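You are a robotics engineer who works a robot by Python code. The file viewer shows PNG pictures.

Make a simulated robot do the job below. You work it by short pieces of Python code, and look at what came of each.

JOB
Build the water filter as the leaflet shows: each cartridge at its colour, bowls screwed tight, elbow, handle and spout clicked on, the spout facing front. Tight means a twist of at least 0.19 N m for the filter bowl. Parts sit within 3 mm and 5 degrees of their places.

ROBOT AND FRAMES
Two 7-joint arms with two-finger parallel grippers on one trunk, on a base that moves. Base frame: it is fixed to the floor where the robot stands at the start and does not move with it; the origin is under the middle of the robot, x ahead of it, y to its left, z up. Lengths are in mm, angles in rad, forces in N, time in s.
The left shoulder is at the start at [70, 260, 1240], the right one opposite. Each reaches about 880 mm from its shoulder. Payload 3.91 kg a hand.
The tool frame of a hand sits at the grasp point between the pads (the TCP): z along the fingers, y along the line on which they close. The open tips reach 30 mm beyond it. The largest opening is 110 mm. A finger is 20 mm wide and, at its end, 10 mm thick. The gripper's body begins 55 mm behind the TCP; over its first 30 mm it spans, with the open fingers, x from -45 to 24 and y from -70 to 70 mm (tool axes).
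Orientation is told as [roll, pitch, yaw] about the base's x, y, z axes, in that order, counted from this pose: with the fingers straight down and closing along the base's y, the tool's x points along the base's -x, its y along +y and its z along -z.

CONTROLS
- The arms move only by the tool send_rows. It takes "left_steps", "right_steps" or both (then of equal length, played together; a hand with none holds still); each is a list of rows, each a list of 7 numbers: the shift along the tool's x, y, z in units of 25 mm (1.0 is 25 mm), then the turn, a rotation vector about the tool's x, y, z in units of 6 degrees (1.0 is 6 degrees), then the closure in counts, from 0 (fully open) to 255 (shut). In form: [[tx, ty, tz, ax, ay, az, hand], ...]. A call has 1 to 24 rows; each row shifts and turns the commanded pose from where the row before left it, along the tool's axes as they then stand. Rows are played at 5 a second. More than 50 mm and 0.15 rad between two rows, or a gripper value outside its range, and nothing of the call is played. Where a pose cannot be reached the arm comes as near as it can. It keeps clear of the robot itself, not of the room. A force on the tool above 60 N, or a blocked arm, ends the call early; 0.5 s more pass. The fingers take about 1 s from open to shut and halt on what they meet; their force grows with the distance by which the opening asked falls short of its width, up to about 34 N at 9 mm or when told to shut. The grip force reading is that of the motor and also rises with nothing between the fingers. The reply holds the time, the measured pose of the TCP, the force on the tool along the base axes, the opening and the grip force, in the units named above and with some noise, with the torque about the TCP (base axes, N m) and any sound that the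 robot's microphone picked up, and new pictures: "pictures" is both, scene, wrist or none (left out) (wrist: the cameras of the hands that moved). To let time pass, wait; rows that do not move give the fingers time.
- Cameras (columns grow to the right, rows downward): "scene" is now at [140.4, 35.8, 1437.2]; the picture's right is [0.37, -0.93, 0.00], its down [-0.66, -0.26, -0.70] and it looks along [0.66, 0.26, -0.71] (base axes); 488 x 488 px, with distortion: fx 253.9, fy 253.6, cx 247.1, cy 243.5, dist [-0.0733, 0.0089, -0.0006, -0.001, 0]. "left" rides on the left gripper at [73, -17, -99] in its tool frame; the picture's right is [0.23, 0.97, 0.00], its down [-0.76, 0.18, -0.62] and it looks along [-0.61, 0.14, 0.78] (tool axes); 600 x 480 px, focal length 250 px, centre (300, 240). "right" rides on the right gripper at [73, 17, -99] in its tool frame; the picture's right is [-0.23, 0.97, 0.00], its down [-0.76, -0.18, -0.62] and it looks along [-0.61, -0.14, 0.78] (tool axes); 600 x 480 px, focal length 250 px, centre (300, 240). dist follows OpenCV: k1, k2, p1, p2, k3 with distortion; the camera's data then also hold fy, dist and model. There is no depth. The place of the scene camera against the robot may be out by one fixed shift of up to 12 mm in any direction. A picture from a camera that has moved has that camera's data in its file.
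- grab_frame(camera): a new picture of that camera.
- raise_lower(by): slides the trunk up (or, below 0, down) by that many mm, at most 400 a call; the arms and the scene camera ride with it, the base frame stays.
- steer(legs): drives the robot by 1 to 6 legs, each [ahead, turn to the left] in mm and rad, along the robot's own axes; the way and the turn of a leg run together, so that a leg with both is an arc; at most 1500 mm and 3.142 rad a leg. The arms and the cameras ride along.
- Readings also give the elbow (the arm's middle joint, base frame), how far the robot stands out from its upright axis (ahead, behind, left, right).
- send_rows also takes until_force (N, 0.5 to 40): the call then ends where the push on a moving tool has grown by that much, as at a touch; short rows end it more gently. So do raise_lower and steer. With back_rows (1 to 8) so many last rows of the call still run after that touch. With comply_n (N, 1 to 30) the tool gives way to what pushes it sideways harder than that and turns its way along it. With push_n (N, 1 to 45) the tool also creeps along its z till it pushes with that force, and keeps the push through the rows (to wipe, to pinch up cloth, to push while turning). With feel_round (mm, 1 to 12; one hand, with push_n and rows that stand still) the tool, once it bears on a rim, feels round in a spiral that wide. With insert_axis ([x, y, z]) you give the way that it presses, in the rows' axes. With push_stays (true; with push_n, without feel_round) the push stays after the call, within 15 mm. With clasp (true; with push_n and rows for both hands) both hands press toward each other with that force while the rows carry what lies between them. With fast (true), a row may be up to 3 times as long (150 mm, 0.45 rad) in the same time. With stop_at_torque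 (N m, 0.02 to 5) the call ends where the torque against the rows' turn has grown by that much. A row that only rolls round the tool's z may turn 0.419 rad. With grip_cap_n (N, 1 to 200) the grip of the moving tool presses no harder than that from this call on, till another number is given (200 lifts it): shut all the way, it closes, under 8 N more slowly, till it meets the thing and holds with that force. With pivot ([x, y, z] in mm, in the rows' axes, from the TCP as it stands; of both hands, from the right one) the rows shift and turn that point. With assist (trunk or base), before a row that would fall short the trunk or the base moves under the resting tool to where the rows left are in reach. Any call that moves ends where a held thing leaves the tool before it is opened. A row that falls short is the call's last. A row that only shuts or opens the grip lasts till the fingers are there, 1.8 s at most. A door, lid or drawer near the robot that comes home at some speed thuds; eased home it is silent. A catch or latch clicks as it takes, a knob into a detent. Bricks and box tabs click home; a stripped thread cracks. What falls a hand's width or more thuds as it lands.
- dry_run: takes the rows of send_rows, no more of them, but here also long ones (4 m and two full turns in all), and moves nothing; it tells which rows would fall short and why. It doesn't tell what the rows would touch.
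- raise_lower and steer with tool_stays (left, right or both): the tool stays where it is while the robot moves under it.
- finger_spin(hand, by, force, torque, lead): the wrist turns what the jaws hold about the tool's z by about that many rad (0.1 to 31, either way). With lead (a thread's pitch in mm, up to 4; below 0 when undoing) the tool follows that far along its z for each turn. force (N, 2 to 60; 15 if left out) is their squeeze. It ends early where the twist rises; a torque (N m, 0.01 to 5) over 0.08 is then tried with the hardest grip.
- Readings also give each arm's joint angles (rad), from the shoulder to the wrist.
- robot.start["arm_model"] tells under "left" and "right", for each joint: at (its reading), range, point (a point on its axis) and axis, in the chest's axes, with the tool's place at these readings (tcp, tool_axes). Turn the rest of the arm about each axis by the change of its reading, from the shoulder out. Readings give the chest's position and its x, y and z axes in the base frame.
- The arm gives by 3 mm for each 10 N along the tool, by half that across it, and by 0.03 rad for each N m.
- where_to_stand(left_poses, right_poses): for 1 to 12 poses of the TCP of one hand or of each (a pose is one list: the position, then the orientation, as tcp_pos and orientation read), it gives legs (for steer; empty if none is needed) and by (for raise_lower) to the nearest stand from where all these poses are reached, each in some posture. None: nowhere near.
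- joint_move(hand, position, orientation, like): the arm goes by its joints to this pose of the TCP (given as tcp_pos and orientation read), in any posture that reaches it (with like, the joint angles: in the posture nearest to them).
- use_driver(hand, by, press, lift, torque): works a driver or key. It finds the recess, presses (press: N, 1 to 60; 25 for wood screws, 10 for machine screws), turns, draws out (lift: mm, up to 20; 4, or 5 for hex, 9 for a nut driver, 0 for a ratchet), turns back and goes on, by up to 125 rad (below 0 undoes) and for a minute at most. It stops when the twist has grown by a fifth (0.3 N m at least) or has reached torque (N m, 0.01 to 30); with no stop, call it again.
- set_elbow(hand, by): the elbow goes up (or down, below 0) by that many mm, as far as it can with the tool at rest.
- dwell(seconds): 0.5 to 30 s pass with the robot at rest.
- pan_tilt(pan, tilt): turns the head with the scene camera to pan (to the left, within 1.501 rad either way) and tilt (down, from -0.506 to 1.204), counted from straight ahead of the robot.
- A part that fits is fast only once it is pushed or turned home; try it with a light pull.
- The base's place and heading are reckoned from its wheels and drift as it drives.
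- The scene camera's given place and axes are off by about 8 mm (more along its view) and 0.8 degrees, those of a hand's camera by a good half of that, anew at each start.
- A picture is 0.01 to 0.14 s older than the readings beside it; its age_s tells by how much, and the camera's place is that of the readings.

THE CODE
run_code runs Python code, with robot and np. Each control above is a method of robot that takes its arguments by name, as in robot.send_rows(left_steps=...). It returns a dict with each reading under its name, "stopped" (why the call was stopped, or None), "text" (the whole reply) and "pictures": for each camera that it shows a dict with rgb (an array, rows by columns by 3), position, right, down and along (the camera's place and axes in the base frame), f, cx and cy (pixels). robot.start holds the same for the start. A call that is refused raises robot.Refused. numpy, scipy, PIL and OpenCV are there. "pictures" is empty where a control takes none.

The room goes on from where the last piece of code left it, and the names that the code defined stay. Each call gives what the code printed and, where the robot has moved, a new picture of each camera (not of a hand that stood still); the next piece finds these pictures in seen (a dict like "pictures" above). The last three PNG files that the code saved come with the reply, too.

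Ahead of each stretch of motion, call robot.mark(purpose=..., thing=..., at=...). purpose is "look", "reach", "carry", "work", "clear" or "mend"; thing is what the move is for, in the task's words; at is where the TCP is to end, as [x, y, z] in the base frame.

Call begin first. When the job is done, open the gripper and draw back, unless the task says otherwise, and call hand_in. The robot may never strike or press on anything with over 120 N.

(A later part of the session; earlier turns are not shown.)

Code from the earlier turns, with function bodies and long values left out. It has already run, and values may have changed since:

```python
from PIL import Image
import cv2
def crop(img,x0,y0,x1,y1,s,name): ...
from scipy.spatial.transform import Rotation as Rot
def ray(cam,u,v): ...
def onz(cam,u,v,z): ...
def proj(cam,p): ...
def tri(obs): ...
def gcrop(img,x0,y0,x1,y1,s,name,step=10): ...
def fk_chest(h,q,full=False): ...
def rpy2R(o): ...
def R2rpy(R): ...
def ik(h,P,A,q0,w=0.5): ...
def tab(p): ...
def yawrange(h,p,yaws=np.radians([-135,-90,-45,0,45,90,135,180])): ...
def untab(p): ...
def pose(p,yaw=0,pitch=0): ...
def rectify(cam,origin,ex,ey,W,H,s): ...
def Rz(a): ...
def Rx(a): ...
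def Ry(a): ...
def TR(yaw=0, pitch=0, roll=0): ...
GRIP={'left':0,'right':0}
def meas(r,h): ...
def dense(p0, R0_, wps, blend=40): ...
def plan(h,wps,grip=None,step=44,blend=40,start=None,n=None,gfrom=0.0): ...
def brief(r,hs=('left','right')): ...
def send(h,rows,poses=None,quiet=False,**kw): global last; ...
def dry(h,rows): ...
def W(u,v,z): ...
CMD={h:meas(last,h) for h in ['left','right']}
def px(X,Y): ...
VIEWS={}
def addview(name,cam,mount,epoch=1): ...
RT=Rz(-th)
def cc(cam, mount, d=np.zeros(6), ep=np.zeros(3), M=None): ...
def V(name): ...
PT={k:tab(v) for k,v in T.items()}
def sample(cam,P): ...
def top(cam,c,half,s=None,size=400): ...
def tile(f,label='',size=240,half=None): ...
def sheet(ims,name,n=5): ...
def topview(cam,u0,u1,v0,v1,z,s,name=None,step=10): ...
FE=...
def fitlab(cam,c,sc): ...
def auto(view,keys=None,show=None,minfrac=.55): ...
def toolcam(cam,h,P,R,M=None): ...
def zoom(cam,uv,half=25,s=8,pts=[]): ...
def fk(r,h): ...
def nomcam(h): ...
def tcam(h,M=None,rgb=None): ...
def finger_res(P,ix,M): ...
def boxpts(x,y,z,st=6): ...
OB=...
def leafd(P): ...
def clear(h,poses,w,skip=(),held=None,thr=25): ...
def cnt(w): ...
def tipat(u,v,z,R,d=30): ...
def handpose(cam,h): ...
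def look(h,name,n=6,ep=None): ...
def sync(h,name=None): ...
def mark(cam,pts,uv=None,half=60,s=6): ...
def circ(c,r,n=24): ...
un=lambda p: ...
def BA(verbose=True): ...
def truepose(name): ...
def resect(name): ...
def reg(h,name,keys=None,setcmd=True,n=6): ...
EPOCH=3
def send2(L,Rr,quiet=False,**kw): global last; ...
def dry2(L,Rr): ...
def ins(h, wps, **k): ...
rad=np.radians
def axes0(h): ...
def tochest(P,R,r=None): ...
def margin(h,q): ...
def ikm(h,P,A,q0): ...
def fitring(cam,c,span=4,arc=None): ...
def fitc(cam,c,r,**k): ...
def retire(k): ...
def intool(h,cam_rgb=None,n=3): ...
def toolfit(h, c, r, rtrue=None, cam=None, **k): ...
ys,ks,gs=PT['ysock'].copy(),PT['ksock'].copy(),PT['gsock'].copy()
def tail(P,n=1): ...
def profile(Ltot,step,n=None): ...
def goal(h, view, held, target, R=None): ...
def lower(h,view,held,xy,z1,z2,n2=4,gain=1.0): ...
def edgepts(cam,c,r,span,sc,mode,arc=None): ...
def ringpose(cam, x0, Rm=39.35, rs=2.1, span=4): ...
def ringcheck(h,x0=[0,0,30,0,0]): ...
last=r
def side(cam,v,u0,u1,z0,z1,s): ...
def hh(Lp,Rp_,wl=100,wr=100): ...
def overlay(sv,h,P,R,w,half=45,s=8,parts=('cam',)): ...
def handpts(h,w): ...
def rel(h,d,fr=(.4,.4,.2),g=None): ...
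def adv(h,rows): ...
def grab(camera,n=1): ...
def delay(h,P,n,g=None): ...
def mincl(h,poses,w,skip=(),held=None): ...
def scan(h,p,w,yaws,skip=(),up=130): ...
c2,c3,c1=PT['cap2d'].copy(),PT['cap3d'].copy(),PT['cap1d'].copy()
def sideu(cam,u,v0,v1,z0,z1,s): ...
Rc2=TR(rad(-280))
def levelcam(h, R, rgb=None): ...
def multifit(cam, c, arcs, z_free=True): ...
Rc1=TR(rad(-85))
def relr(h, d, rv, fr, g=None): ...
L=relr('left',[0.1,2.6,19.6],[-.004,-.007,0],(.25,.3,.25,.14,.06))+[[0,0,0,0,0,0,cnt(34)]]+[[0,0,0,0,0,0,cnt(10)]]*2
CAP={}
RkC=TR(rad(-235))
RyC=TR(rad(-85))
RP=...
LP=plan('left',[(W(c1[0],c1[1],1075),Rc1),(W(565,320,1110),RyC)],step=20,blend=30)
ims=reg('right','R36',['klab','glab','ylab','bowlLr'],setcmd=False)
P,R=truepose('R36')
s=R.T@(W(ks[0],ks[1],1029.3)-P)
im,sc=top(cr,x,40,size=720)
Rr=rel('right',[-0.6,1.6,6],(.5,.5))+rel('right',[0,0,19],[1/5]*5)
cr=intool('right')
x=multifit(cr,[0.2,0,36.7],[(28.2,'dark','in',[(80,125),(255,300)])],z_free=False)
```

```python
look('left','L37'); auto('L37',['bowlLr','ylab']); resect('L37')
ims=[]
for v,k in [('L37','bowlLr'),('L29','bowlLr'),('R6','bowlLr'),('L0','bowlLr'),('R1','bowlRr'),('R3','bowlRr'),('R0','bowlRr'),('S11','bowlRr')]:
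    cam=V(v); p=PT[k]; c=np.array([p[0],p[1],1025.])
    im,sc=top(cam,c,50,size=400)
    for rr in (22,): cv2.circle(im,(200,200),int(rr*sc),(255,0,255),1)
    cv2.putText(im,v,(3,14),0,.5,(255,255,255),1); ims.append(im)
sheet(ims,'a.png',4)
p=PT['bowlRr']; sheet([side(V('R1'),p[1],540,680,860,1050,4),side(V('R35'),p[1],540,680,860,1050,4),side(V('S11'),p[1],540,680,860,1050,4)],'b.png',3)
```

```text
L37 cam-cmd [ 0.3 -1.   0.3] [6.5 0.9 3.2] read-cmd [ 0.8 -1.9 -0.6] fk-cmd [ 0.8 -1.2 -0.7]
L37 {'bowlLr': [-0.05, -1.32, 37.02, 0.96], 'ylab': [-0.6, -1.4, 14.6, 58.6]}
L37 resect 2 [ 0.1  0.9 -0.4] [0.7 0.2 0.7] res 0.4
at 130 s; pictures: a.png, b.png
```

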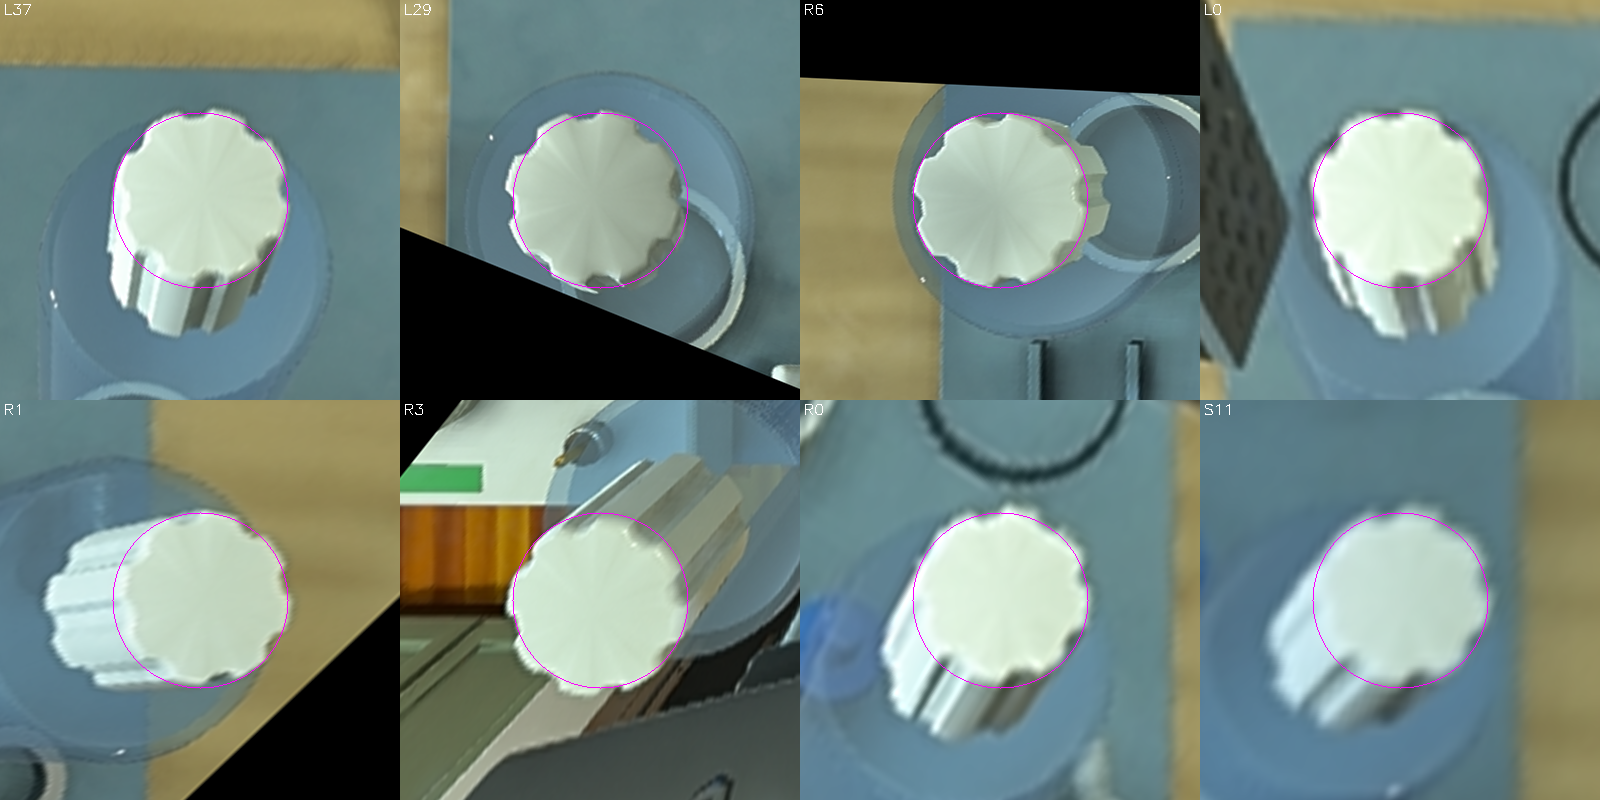

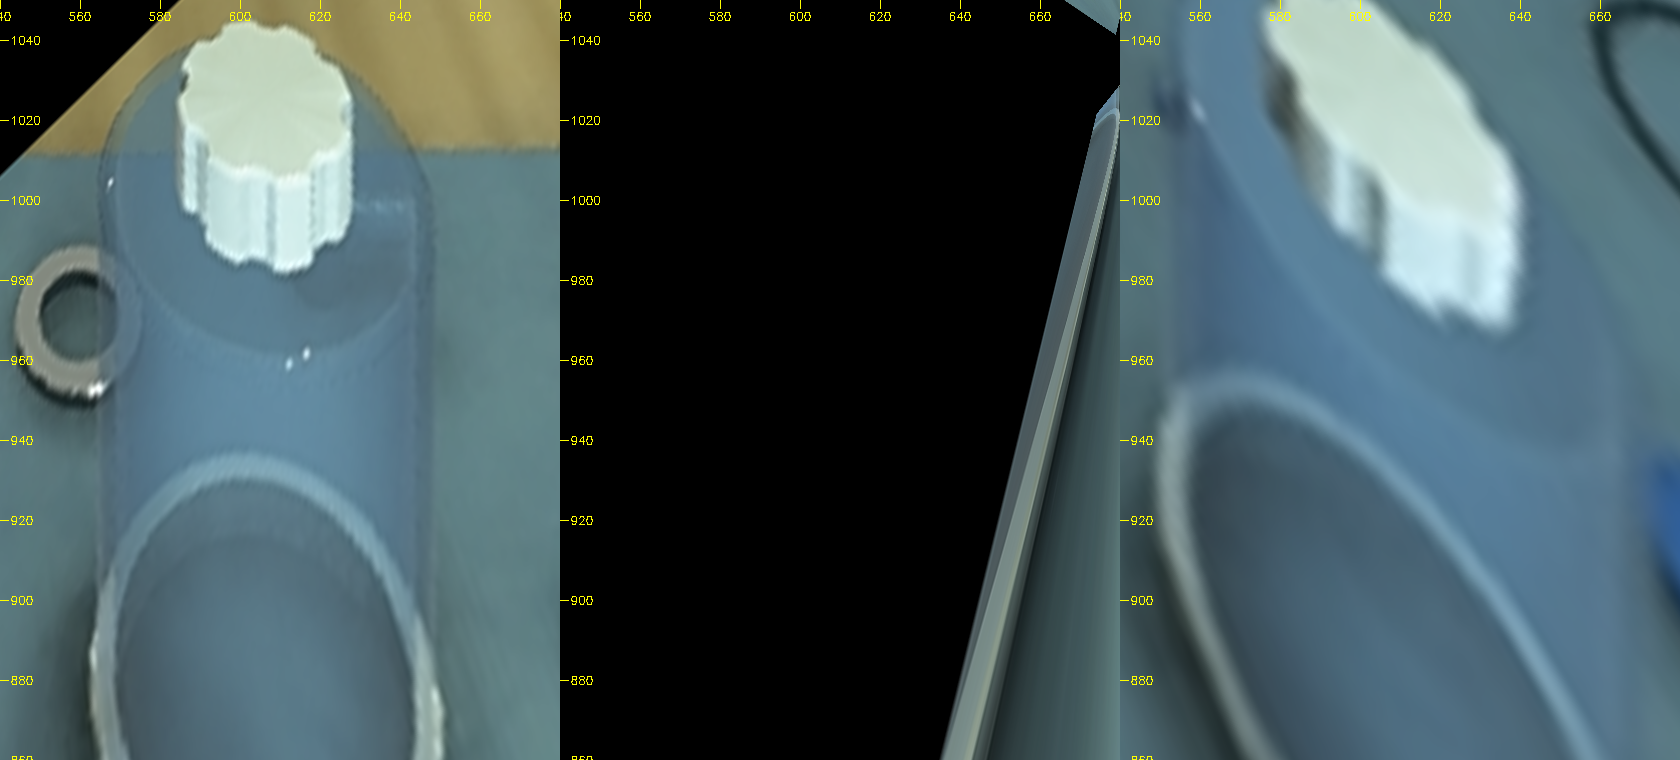

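```python
OB['kcart'].append((ks[0],ks[1],9,1030,1042)); OB['gcart'][1]=(gs[0],gs[1],9,1030,1042)
for k in ['bowlR','bowlL','bowlB']: OB[k][0]=OB[k][0][:4]+(1004,)
CMD['right']=(W(593,98,1064.3),RkC); GRIP['right']=cnt(40)
bR,bL,bB=PT['bowlRr'].copy(),PT['bowlLr'].copy(),PT['bowlBr'].copy()
RbR=TR(rad(-140))
RP=delay('right',plan('right',[(W(ks[0],ks[1]-3,1110),RkC),(W(bR[0],bR[1]+15,1115),RbR),(W(bR[0],bR[1],1070),RbR)],step=46,blend=30,grip=cnt(66),gfrom=.2),1)
LP=delay('left',plan('left',[(W(ys[0]-3,ys[1]+14,1112),RyC),(W(ys[0],ys[1]+1.6,1088),RyC)],step=22,blend=20),6)
dry2(LP,RP); clear('right',RP[1][1:],66); hh(LP[1],RP[1],16,60)
robot.mark(purpose='carry',thing='cap',at=list(map(float,W(ys[0],ys[1],1066))))
r=send2(tail(LP),tail(RP))
ims=reg('left','L38',['klab','glab','ylab','bowlLr'],setcmd=False); P,R=truepose('L38'); s=R.T@(W(ys[0],ys[1],1029.3)-P); print('by map',np.round(s,1))
cl=intool('left'); fc=toolfit('left',[-1.6,0,35],20.4,None,cam=cl,sc='blue',span=3,arc=[(-50,50),(168,192)],fixr=True)
x=multifit(cl,s,[(28.2,'yellow','in',[(60,100),(235,275)]),(12.8,'yellow','out',[(-35,35)])],z_free=False)
im,sc=top(cl,x,40,size=720); cv2.circle(im,(360,360),int(28.2*sc),(255,0,255),1); cv2.circle(im,(360,360),int(12.8*sc),(255,0,255),1)
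Image.fromarray(im).save('a.png')
ims=reg('right','R38',['bowlRr','collar'],setcmd=False)
```

```text
dry2 18 every row is in reach
clear {'bowlR': (17.8, 'finger', 16), 'kcart': (20.3, 'finger', 0)}
hand-hand 108 at 1
t 135.2 stopped: None
left tab [ 594.5  209.  1087.3] rpy [0.0, 0.0, -1.171] F [0.4, 0.3, 0.4] M [0.0, 0.03, 0.0] w 14.8 g 18.2 q [2.162, 0.454, -1.955, 2.234, -1.159, 0.353, 1.785]
right tab [ 601.4 -256.3 1069.4] rpy [0.003, -0.001, -2.138] F [-0.2, 0.2, -0.3] M [-0.02, -0.03, -0.03] w 65.6 g 0.1 q [2.241, 0.757, -2.133, 2.351, -1.19, 0.283, -0.695]
  >> left joints allow a turn about the tool's z of: [4.712, -1.222]
  >> right joints allow a turn about the tool's z of: [3.665, -2.269]
  err left [ 0.  -2.7 -0.7]
  err right [-4.  -0.2 -0.6]
L38 cam-cmd [-1.1 -2.4  0.3] [-0.5  1.2  2.2] read-cmd [ 0.  -2.7 -0.7] fk-cmd [-0.8 -2.5 -0. ]
L38 {'klab': [-1.0, -1.9, 15.6, 59.7], 'glab': [-1.5, -1.9, 14.9, 59.2], 'ylab': [-0.7, -1.6, 15.3, 59.5]}
L38 resect 3 [ 0.1  1.5 -0.1] [ 0.9 -0.   1.8] res 0.8
 true [ 595.   210.6 1088.1] vs plan [ 0.5 -1.1  0.1] [0.3 0.9 3.1]
by map [-0.5 -0.5 58.8]
left tool [-1.54 -0.33 35.  ] r 20.40 frac 0.67 -> [-1.64 -0.4  34.95]
multifit [-2.3   0.86 58.78] 10 0.11
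R38 cam-cmd [-2.2 -0.9  0.2] [-2.4 -1.1 -4.6] read-cmd [-4.  -0.2 -0.6] fk-cmd [-3.8 -0.9  0.3]
R38 {'bowlRr': [-0.53, -1.16, 37.06, 0.74], 'collar': [-0.81, -1.06, 13.3, 0.67]}
R38 resect 2 [ 0.1  0.9 -0.1] [ 0.6 -0.1 -0. ] res 0.3
 true [ 604.2 -256.4 1070.2] vs plan [-1.2 -0.4  0.2] [-1.9 -1.4 -5.6]
at 135 s; pictures: scene, right, left, a.png
```

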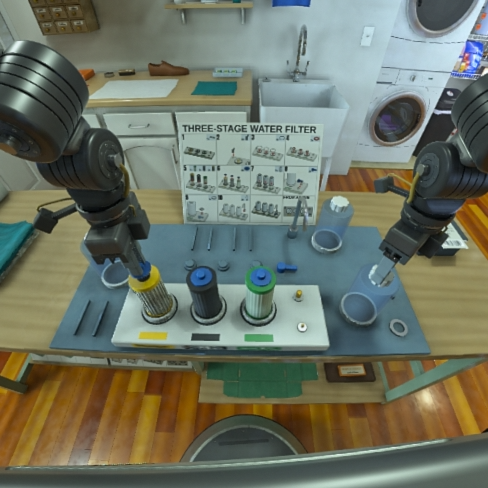

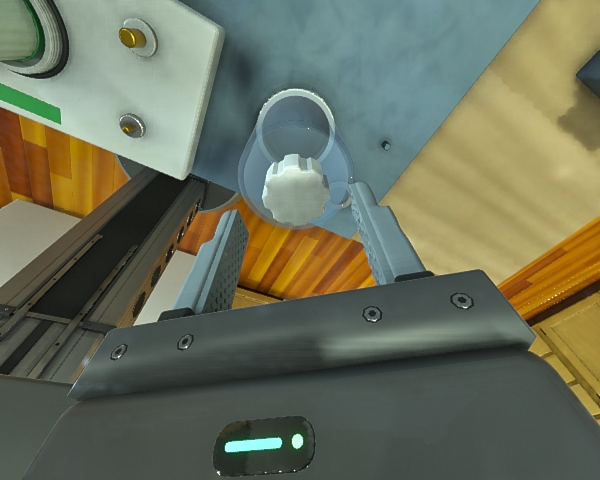

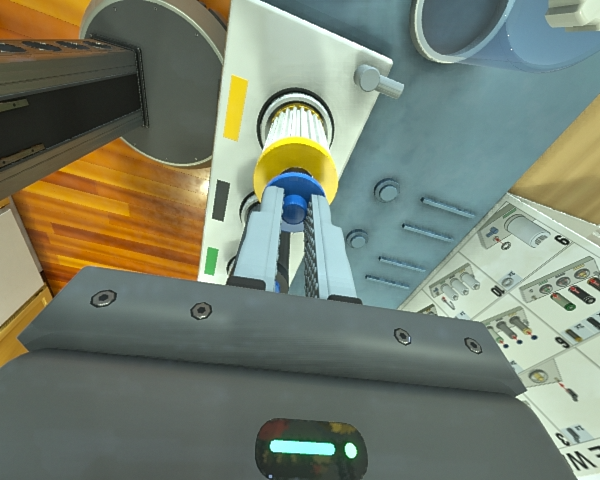

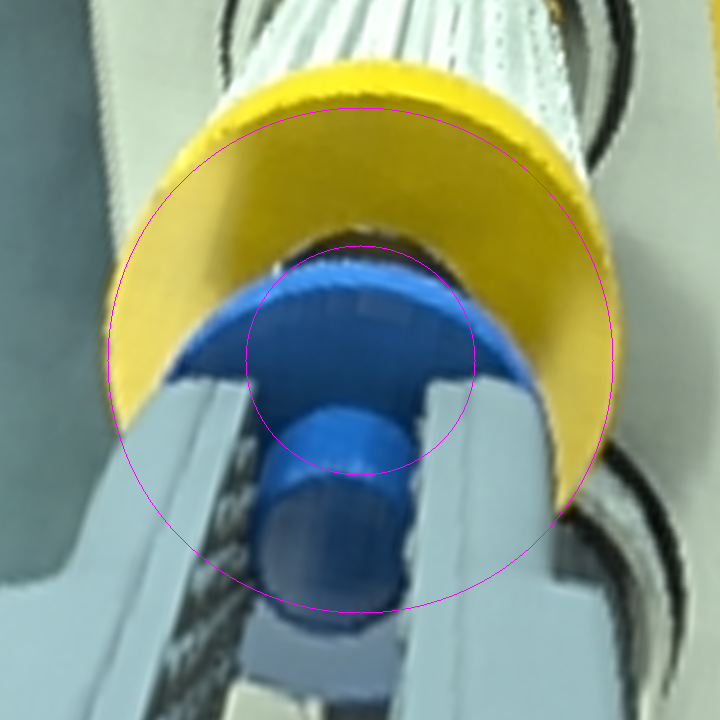

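```python
L=rel('left',[1.0,0.7,6],(.5,.5))+rel('left',[0,0,18.3],[1/5]*5)
Rr=rel('right',[0.3,0,32.6],(.15,.15,.15,.15,.15,.15,.1))
r=send2(adv('left',L),adv('right',Rr),until_force=4)
cl=intool('left'); fc=toolfit('left',[-1.6,0,35],20.4,None,cam=cl,sc='blue',span=3,arc=[(-50,50),(168,192)],fixr=True)
ims=reg('right','R39',['bowlRr','collar'],setcmd=False); P,R=truepose('R39'); print('bowl ring by map',np.round(R.T@(W(*bR)-P),1))
cr=intool('right'); fk=toolfit('right',[0,0,12.4],22,22,cam=cr,sc='lum',span=3,arc=[(90,270)])
sheet([zoom(cl,(295,195),60,5),zoom(cr,(295,170),100,3),tile(fk,'',600)],'a.png',3)
```

```text
t 137.4 stopped: stopped in row 7 (right hand): the force on the tool changed by as much as was asked; the commanded pose now lies on the row's line, as far along as the tool got
left tab [ 595.6  210.9 1067.3] rpy [0.0, 0.0, -1.171] F [1.0, -0.3, -1.1] M [0.01, -0.03, 0.02] w 14.8 g 18.8 q [2.117, 0.45, -1.97, 2.236, -1.155, 0.298, 1.784]
right tab [ 602.9 -256.2 1038.4] rpy [0.002, -0.001, -2.138] F [-0.1, -0.1, 0.4] M [-0.04, 0.01, -0.03] w 65.6 g 0.0 q [2.169, 0.747, -2.168, 2.347, -1.159, 0.19, -0.698]
  >> left joints allow a turn about the tool's z of: [4.712, -1.222]
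  >> right joints allow a turn about the tool's z of: [3.665, -2.269]
  >> stopped in row 7 (right hand): the force on the tool changed by as much as was asked; the commanded pose now lies on the row's line, as far along as the tool got
  err left [ 0.5 -1.9  3.6]
  err right [-2.7 -0.4  1. ]
left tool [-1.72 -0.11 35.  ] r 20.40 frac 0.81 -> [-1.81 -0.18 34.95]
R39 cam-cmd [1.9 0.4 1.6] [-1.1 -0.6 -1.5] read-cmd [0. 0. 0.] fk-cmd [ 0.8 -0.5 -0.6]
R39 {'bowlRr': [0.18, -0.65, 37.18, 0.86]}
R39 resect 1 [-0.3  0.4 -0. ] [ 0.3  0.2 -0.1] res 0.2
 true [ 605.2 -255.6 1040.2] vs plan [2.3 0.6 1.8] [-0.9 -0.6 -2.5]
bowl ring by map [  0.   -0.  157.1]
right tool [-0.23  0.07 12.4 ] r 21.00 frac 0.40 -> [-4.09 -0.95 17.92]
at 137 s; pictures: scene, right, left, a.png
```

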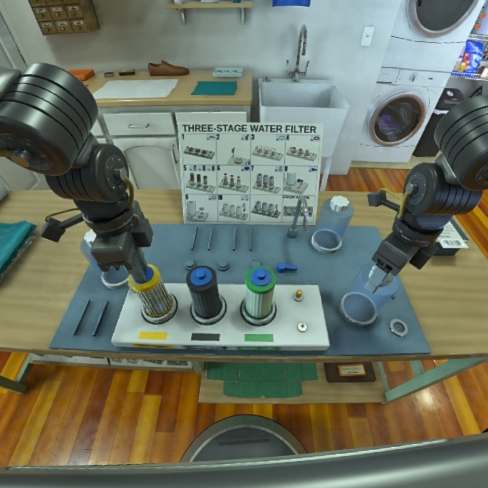

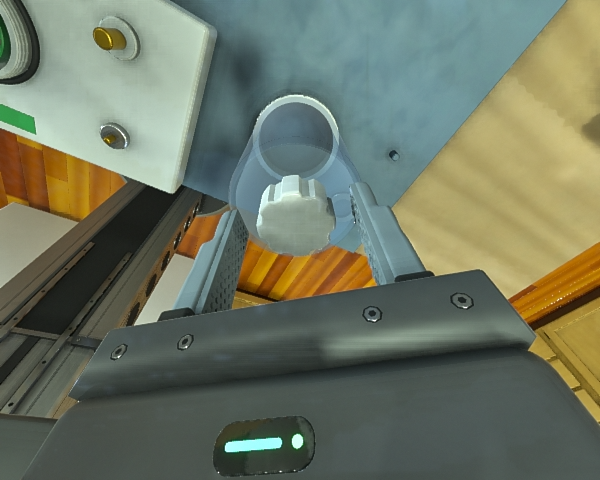

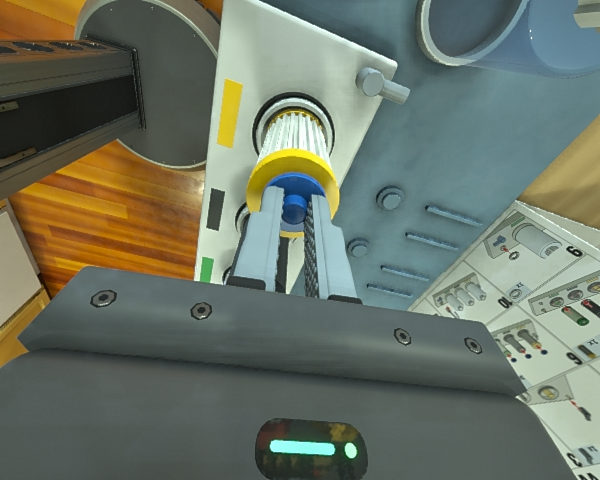

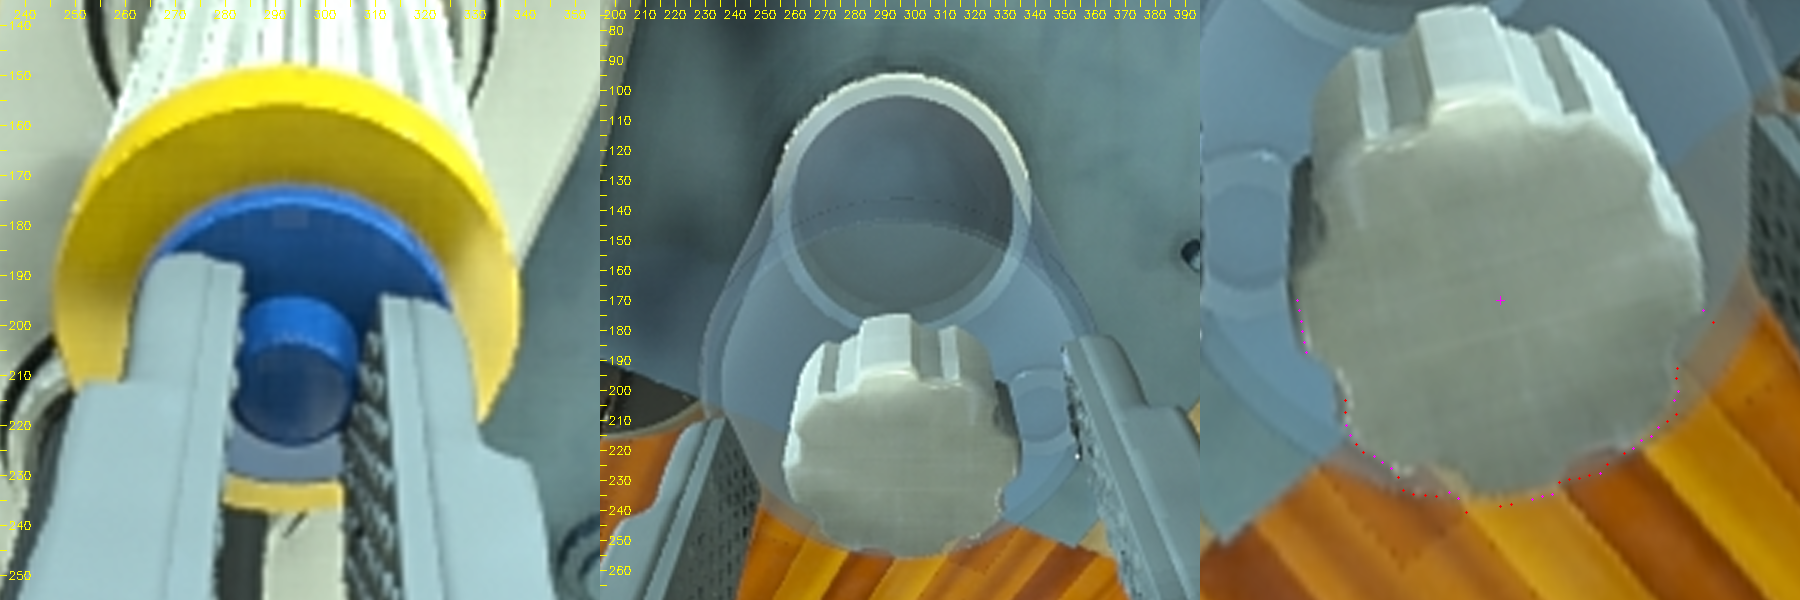

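```python
from PIL import Image
cs=grab('scene',3); cl=grab('left',3); cr=grab('right',3)
Image.fromarray(cs['rgb']).resize((976,976),Image.LANCZOS).save('s.png')
Image.fromarray(cl['rgb']).resize((1200,960),Image.LANCZOS).save('l.png')
Image.fromarray(cr['rgb']).resize((1200,960),Image.LANCZOS).save('r.png')
```

```text
at 137 s; pictures: s.png, l.png, r.png
```

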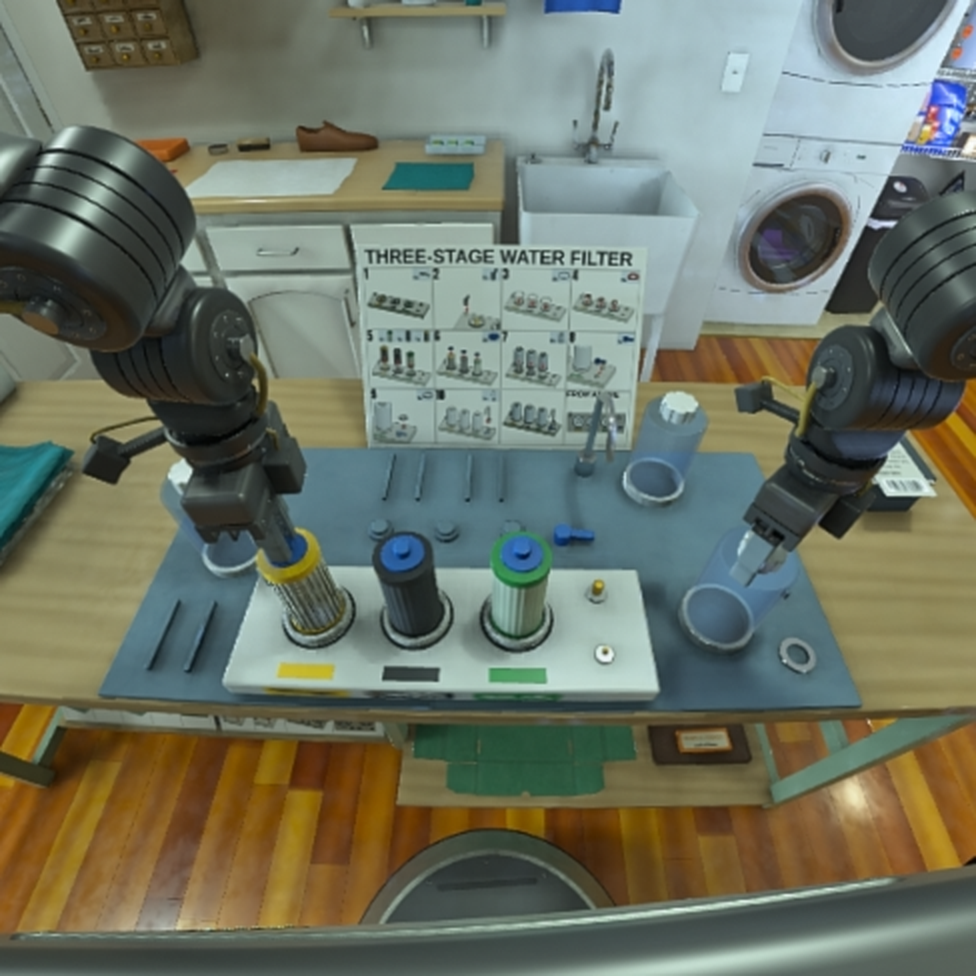

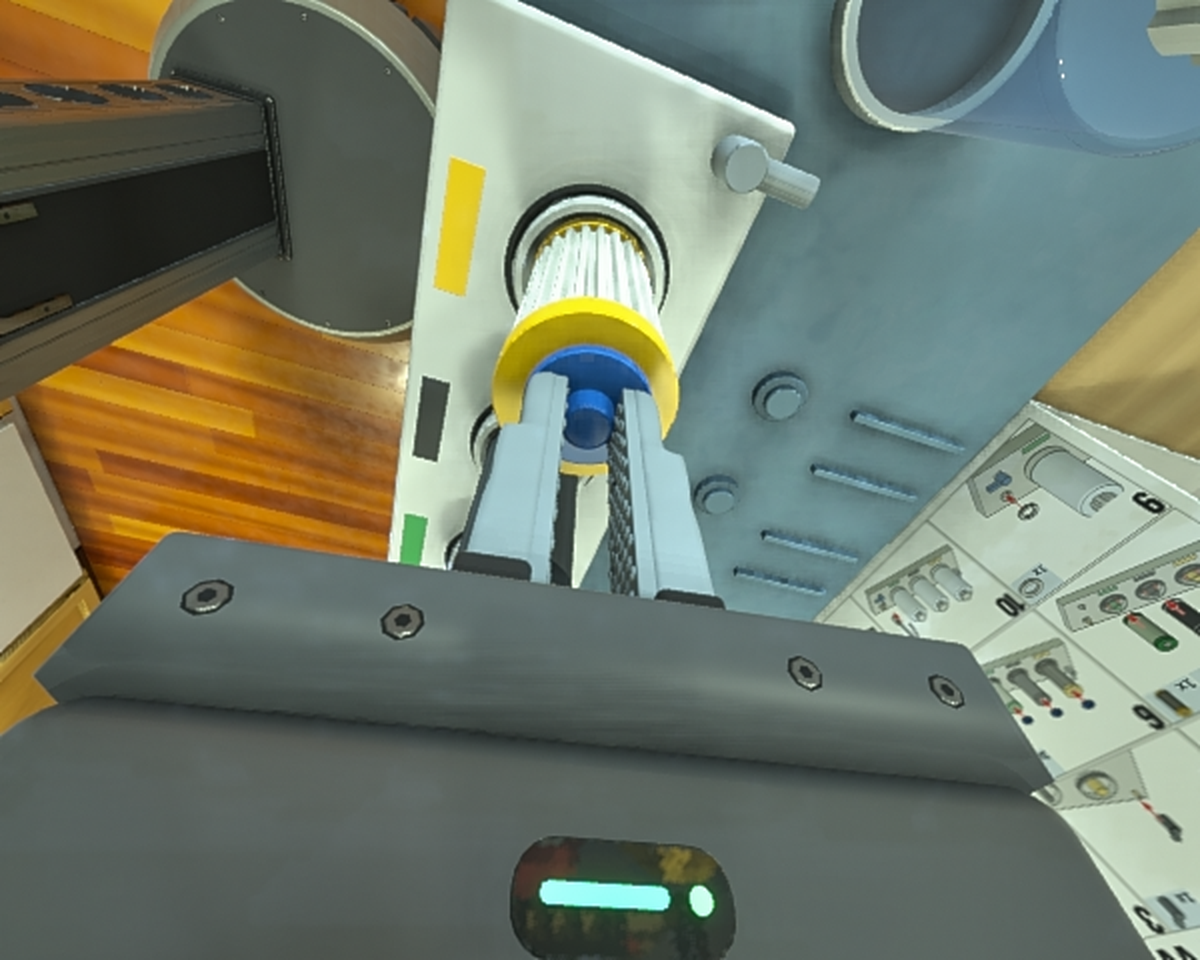

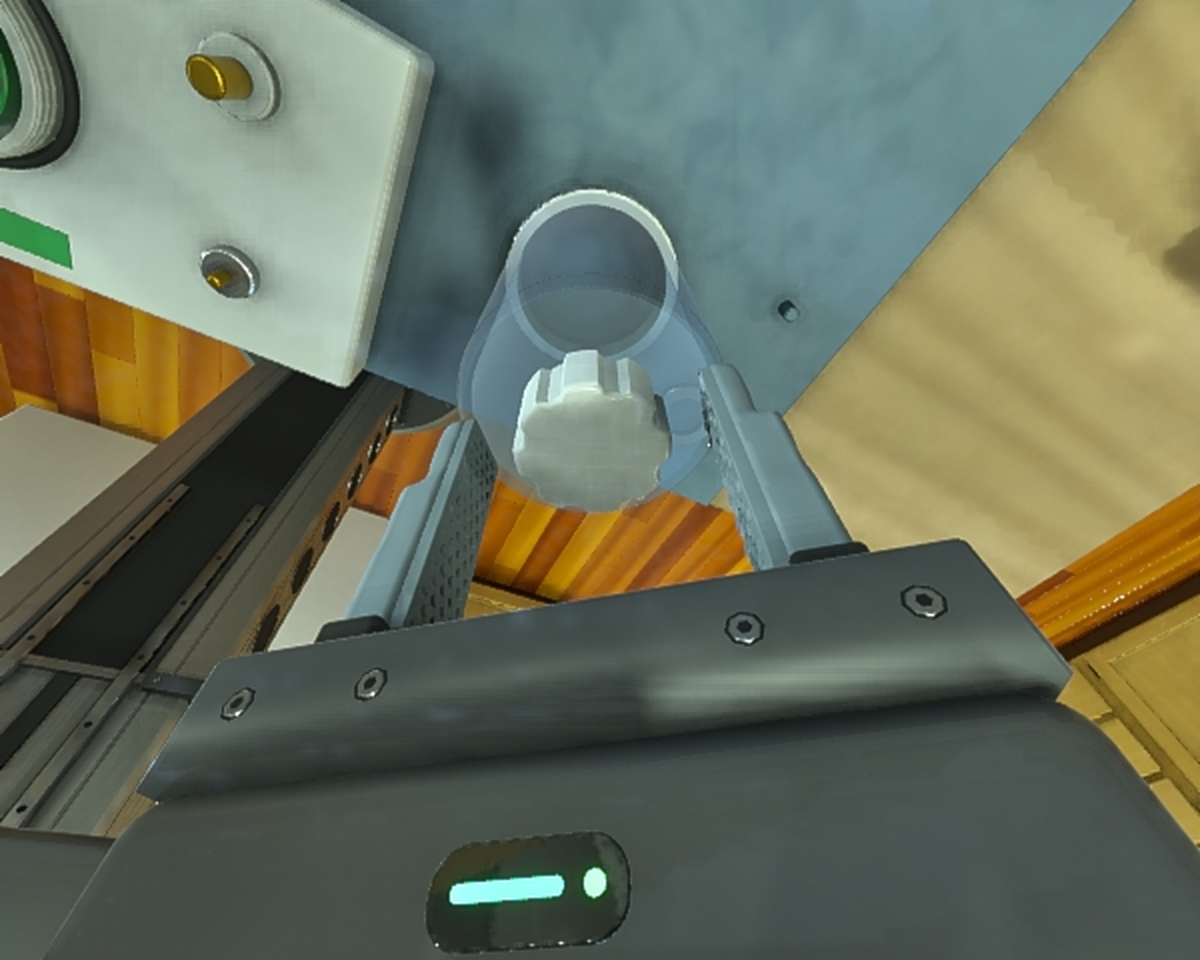

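```python
RbR=TR(rad(-140)); RyC=TR(rad(-85))
t=intool('right',n=6)
im,s=top(t,[0,0,15.0],50,size=800)
for a in range(-40,41,10):
    cv2.line(im,(int((50-a)*s),0),(int((50-a)*s),10),(255,255,0)); cv2.line(im,(0,int((50-a)*s)),(10,int((50-a)*s)),(255,255,0))
cv2.circle(im,(400,400),int(22*s),(255,0,255),1)
Image.fromarray(im).save('k.png')
print(PT['_oright'],PT['_oleft'])
print(FE)
print({k:np.round(v,1) for k,v in PT.items() if 'old' not in k})
```

```text
[ 0.16813046  0.0955749  -0.22361201] [0.09503629 0.06983481 0.04619603]
{'ysock': {'r': 33, 'mode': 'out', 'sc': 'lum', 'span': 3}, 'ksock': {'r': 33, 'mode': 'out', 'sc': 'lum', 'span': 3}, 'gsock': {'r': 33, 'mode': 'out', 'sc': 'lum', 'span': 3}, 'ylab': {'lab': 'yellow', 'span': 3}, 'klab': {'lab': 'dark', 'span': 3}, 'glab': {'lab': 'green', 'span': 3}, 'collar': {'r': 12.5, 'sc': 'lum', 'mode': 'out', 'span': 3}, 'bowlRr': {'r': 37.5, 'sc': 'lum', 'mode': 'out', 'span': 3}, 'bowlLr': {'r': 37.5, 'sc': 'lum', 'mode': 'out', 'span': 4}, 'bowlBr': {'r': 37.2, 'sc': 'lum', 'mode': 'out', 'span': 4}}
{'base_FL': array([511.7, 297.6, 902. ]), 'base_BL': array([661. , 296.3, 902. ]), 'base_BR': array([ 655.6, -160.5,  902. ]), 'base_FR': array([ 508.4, -158.9,  902. ]), 'ypeg': array([593.7, 211. , 924.7]), 'kpeg': array([592.8,  98.1, 924.7]), 'gpeg': array([591.4, -13.9, 924.7]), 'spoutpeg': array([ 621.9, -106.4,  926.3]), 'handlepeg': array([ 547.8, -107.1,  915.9]), 'elbowpeg': array([639. , 277.5, 914.8]), 'mat_FL': array([508.4, 458.8, 862.9]), 'mat_FR': array([ 496.9, -400.5,  862.9]), 'gcart': array([725.4, 250.1, 989.3]), 'ycart': array([861.9,  89.4, 989.3]), 'bowlL_top': array([ 702.6,  351.9, 1024.4]), 'bowlR_top': array([ 606.2, -256.1, 1024.3]), 'ring': array([ 557.9, -342.4,  872.6]), 'cap1': array([549.3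, 337.2, 889.3]), 'cap2': array([ 720.5, -187.9,  885.6]), 'red1': array([738.9, 166.4, 877.1]), 'red2': array([737.9,  76.4, 877.1]), 'or1': array([824.2, 385.3, 869.2]), 'or2': array([837.8, 281.5, 869.2]), 'or3': array([ 831.3, -343.1,  869.2]), 'red3': array([737. , -13.5, 877.1]), 'kcart': array([813.8, -30.9, 989. ]), 'ylab': array([528.5, 210.9, 903.1]), 'klab': array([527.2,  98.8, 903. ]), 'glab': array([526. , -13.2, 903. ]), 'ysock': array([594.5, 210.1, 916.9]), 'ksock': array([593.2,  98.1, 916.9]), 'gsock': array([592. , -14. , 916.9]), '_tip': array([ 9.8, 29.9, 55.2]), '_scr': array([22.9, 45.5, 25. ]), '_scr2': array([-62.6, -62.6,  -0. ]), '_oleft': array([0.1, 0.1, 0. ]), '_oright': array([ 0.2,  0.1, -0.2]), 'cap2d': array([ 719. , -187.2,  879.8]), 'cap3d': array([ 715.6, -265.5,  879.8]), 'cap1d': array([548.3, 337.6, 879.8]), 'collar': array([ 557.5, -342.7,  872.9]), 'bowlRr': array([ 605.3, -256.1,  883.2]), 'bowlLr': array([705. , 353.3, 883.2]), 'bowlBr': array([ 826.3, -224.1,  883. ]), 'elbow': array([ 638.1, -357.9,  896. ])}
at 137 s; pictures: k.png
```

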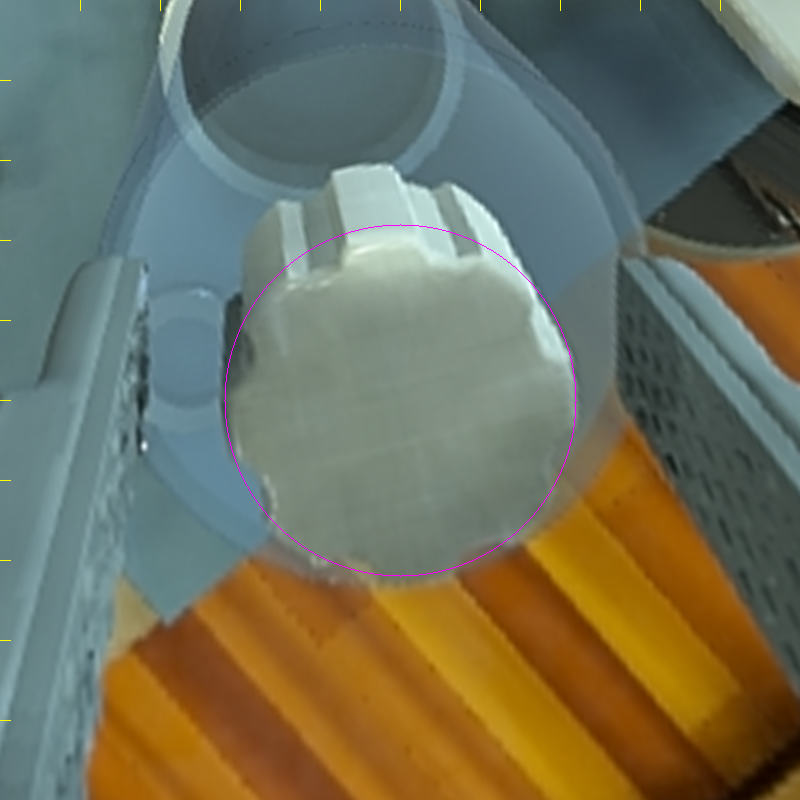

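```python
CMD['right']=(W(605.4,-256,1039.8),RbR); CMD['left']=(W(595,211,1067.1),RyC)
# dry-run of the carry first
ins('right',[(W(605,-256,1120),RbR),(W(598,-140,1228),TR(rad(-70))),(W(592,-14,1228),TR(rad(-20))),(W(592,-14,1085),TR(rad(-20)))])
ins('left',[(W(595,211,1105),RyC),(W(705,353,1090),TR(rad(-85))),(W(705,353,1041),TR(rad(-85))),(W(705,353,1130),TR(rad(-85))),(W(650,280,1228),TR(rad(-50))),(W(594.5,210,1228),TR(rad(-30))),(W(594.5,210,1085),TR(rad(-30)))])
robot.mark(purpose='carry',thing='blue cap onto the yellow cartridge; grip the first bowl',at=list(W(595,211,1066.2)))
L=rel('left',[0,0,.9],(1,))+rel('left',[0,0,0],(0,0,0,0),g=cnt(34))
Rr=rel('right',[0,0,0],(0,0,0,0,0),g=255)
r=send2(adv('left',L),adv('right',Rr),grip_cap_n=200)
```

```text
right every row is in reach
left every row is in reach
t 139.1 stopped: None
left tab [ 595.5  210.6 1066. ] rpy [0.0, 0.0, -1.171] F [0.1, -0.2, -0.2] M [0.0, 0.02, -0.02] w 33.6 g 0.0 q [2.115, 0.45, -1.97, 2.239, -1.155, 0.293, 1.785]
right tab [ 603.2 -257.3 1037.1] rpy [-0.001, -0.001, -2.139] F [0.3, 1.3, 0.8] M [0.0, 0.02, 0.0] w 42.6 g 33.5 q [2.169, 0.75, -2.168, 2.344, -1.159, 0.194, -0.703]
  >> left joints allow a turn about the tool's z of: [4.712, -1.222]
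  >> right joints allow a turn about the tool's z of: [3.665, -2.269]
  err left [ 0.5 -0.4 -0.2]
  err right [-2.2 -1.3 -2.7]
at 139 s; pictures: scene, right, left
```

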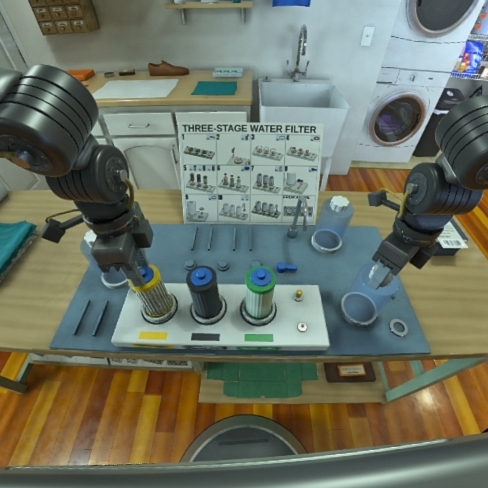

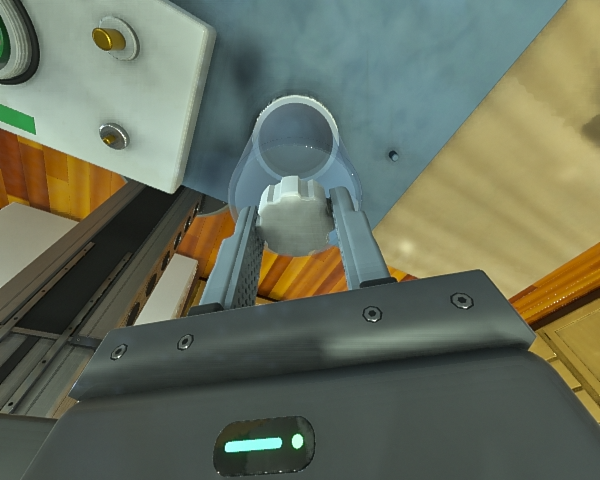

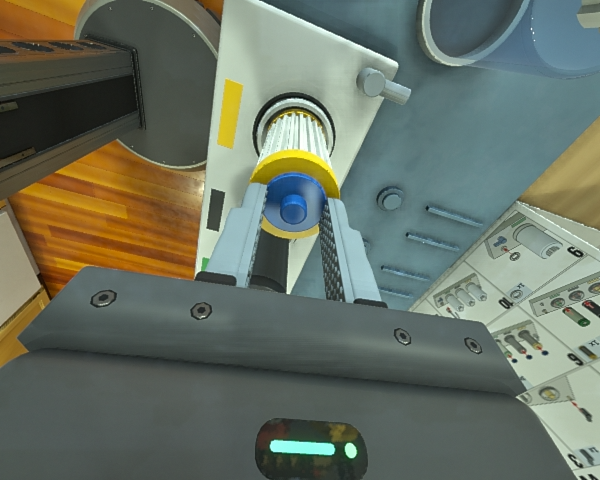

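```python
OB['ycart'].append((594.5,210.1,9,1030,1042))
retire('bowlRr'); OB.pop('bowlR')
def bowlpts(z0=173.7):
    a=np.linspace(0,2*np.pi,24,endpoint=False)
    return np.array([[42*np.cos(t),42*np.sin(t),z] for t in a for z in (z0,z0-40,z0-90,z0-138)])
Rg0=TR(rad(-20))
RP=plan('right',[(W(605.4,-256,1135),TR(rad(-125))),(W(599,-150,1230),TR(rad(-65))),(W(592,-14,1230),Rg0)],blend=70,step=40)
RbL=TR(rad(-85))
LP=plan('left',[(W(595,211,1112),RyC),(W(705,353.2,1096),RbL)],grip=cnt(66),gfrom=.3,blend=30,step=30)
print(len(RP[0]),len(LP[0]))
clear('right',RP[1],43,held=bowlpts(),thr=40); clear('left',LP[1],66,skip=('ycart',),thr=40); hh(LP[1],RP[1])
dry2(LP,RP)
print(np.round([tab(p) for p,_ in RP[1]]))
```

```text
21 11
clear {'gcart': (14.3, 'held', 16.5)}
clear {}
hand-hand 253 at 20
dry2 21 every row is in reach
[[ 605. -256. 1053.]
 [ 605. -256. 1082.]
 [ 605. -254. 1116.]
 [ 605. -248. 1139.]
 [ 604. -237. 1152.]
 [ 604. -225. 1162.]
 [ 603. -214. 1173.]
 [ 602. -202. 1183.]
 [ 601. -190. 1194.]
 [ 601. -178. 1205.]
 [ 600. -167. 1215.]
 [ 599. -153. 1223.]
 [ 598. -137. 1228.]
 [ 597. -118. 1230.]
 [ 596.  -98. 1230.]
 [ 595.  -78. 1230.]
 [ 594.  -58. 1230.]
 [ 593.  -38. 1230.]
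 [ 593.  -24. 1230.]
 [ 592.  -16. 1230.]
 [ 592.  -14. 1230.]]
at 139 s; pictures: scene
```

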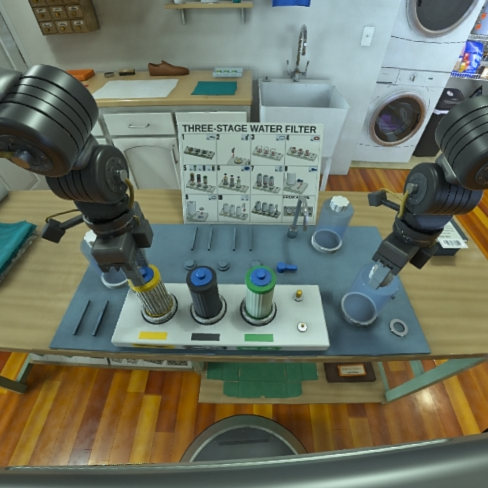

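```python
robot.mark(purpose='carry',thing='first bowl to the green cartridge',at=list(W(592,-14,1230)))
r=send2(LP,RP)
ims=reg('right','R40',['ylab','klab','glab'],setcmd=False)
ims=reg('left','L40',['bowlLr','ylab','klab'],setcmd=False)
Image.fromarray(VIEWS['R40']['cam']['rgb']).resize((1200,960),Image.LANCZOS).save('r.png')
Image.fromarray(VIEWS['L40']['cam']['rgb']).resize((1200,960),Image.LANCZOS).save('l.png')
```

```text
t 143.7 stopped: None
left tab [ 707.9  354.9 1094.1] rpy [0.002, 0.006, -1.171] F [0.1, 0.5, -0.6] M [0.0, 0.0, 0.01] w 65.2 g 0.0 q [2.164, 0.62, -2.164, 1.735, -1.278, 0.426, 1.068]
right tab [ 591.4  -14.  1226.3] rpy [0.003, -0.004, -0.039] F [0.0, -0.2, -0.9] M [0.01, -0.03, 0.01] w 42.5 g 33.8 q [2.48, 0.152, -1.866, 1.944, -1.065, 0.775, -2.443]
  >> left joints allow a turn about the tool's z of: [4.189, -1.92]
  >> right joints allow a turn about the tool's z of: [5.411, -0.524]
  err left [ 2.9  1.7 -1.9]
  err right [-0.6  0.  -3.7]
Traceback (most recent call last):
  File "code110", line 3, in <module>
    ims=reg('right','R40',['ylab','klab','glab'],setcmd=False)
  File "code31", line 59, in reg
    c=look(h,name,n); ims=auto(name,keys); resect(name); P,R=truepose(name)
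  File "code23", line 22, in look
    P,R=handpose(c,h); Pm,Rm=meas(last,h); Pf,Rf=fk(last,h); Pc,Rc=CMD[h]
                                                 ~~^^^^^^^^
TypeError: 'dict' object is not callable
at 144 s; pictures: scene, right, left
```

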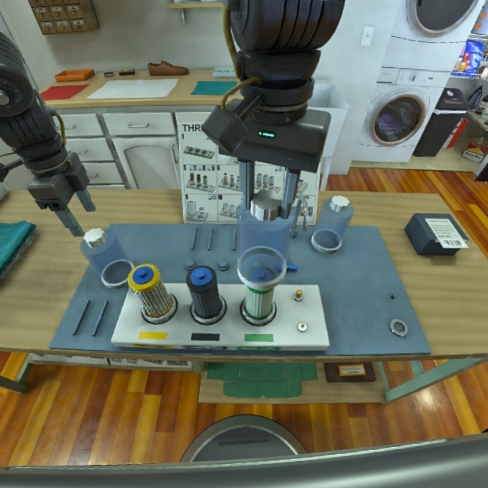

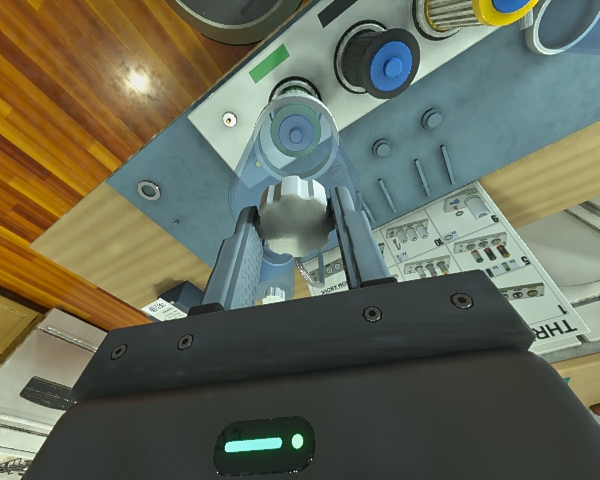

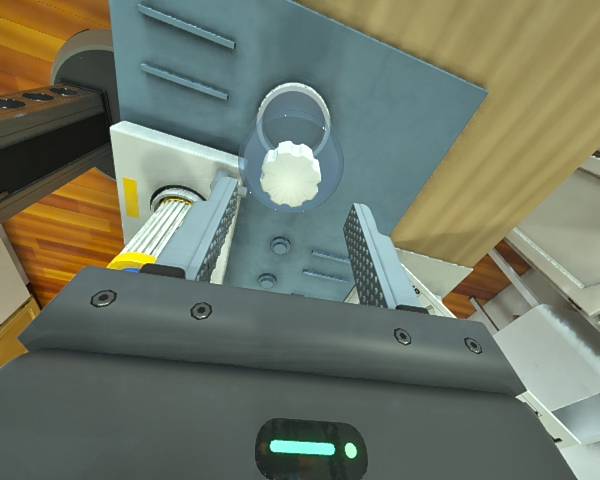

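```python
def look(h,name,n=6,ep=None):
    c=grab(h,n); addview(name,c,h,EPOCH if ep is None else ep)
    if h!='scene':
        P,R=handpose(c,h); Pm,Rm=meas(last,h); Pc,Rc=CMD[h]
        VIEWS[name].update(P=P,R=R,Pm=Pm,Pc=Pc,Rc=Rc)
        print(name,'cam-cmd',np.round(tab(P-Pc),1),np.round(RT@Rot.from_matrix(R@Rc.T).as_rotvec()*1e3,1),'read-cmd',np.round(tab(Pm-Pc),1))
    return c
ims=reg('right','R40',['collar','klab','glab'],setcmd=False)
ims+=reg('left','L40',['bowlLr','ylab'],setcmd=False)
tr_=intool('right',VIEWS['R40']['cam']['rgb']); tl_=intool('left',VIEWS['L40']['cam']['rgb'])
out=[]
for md,rr in (('out',37.05),('in',41.5)):
    f=toolfit('right',[0,0,157.1],rr,rr,cam=tr_,sc='lum',mode=md,span=3); out.append(tile(f,'ring %s'%md,400))
f=toolfit('left',[0,0,211],37.05,37.05,cam=tl_,sc='lum',mode='out',span=4); out.append(tile(f,'bowlL',400))
im,s=top(tl_,[0,0,70],40,size=400); cv2.circle(im,(200,200),int(22*s),(255,0,255),1); out.append(im)
sheet(out,'a.png',2)
Image.fromarray(VIEWS['R40']['cam']['rgb'][30:270,170:430]).resize((1040,960),Image.LANCZOS).save('r.png')
```

```text
R40 cam-cmd [-0.6 -0.3 -2.1] [-1.1 -5.6  0.2] read-cmd [-0.6  0.  -3.7]
R40 {'collar': [0.32, -1.57, 13.17, 1.0], 'glab': [0.4, -1.5, 15.2, 59.3]}
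R40 resect 2 [-0.6  1.   0.1] [0.7 0.5 0.1] res 0.3
 true [ 591.6  -13.3 1228.1] vs plan [-0.4  0.7 -1.9] [-0.3 -5.3 -0.6]
L40 cam-cmd [ 2.7  2.9 -0.8] [ 5.4 -2.3  2.5] read-cmd [ 2.9  1.7 -1.9]
L40 {'bowlLr': [1.23, -0.52, 37.03, 0.71], 'ylab': [0.9, -0.4, 15.0, 58.7]}
L40 resect 2 [-0.8  0.  -0.1] [0.1 0.6 0. ] res 0.4
 true [ 707.9  356.1 1095. ] vs plan [ 2.9  2.9 -1. ] [ 5.6 -1.8  1.6]
right tool [ -0.2   -0.26 157.1 ] r 37.22 frac 0.58 -> [ -0.    -0.26 156.14]
right tool [  0.62   0.58 157.1 ] r 42.95 frac 0.47 -> [  3.05   1.12 148.65]
left tool [  1.04  -2.11 211.  ] r 37.04 frac 0.38 -> [  0.93  -2.18 211.01]
at 144 s; pictures: a.png, r.png
```

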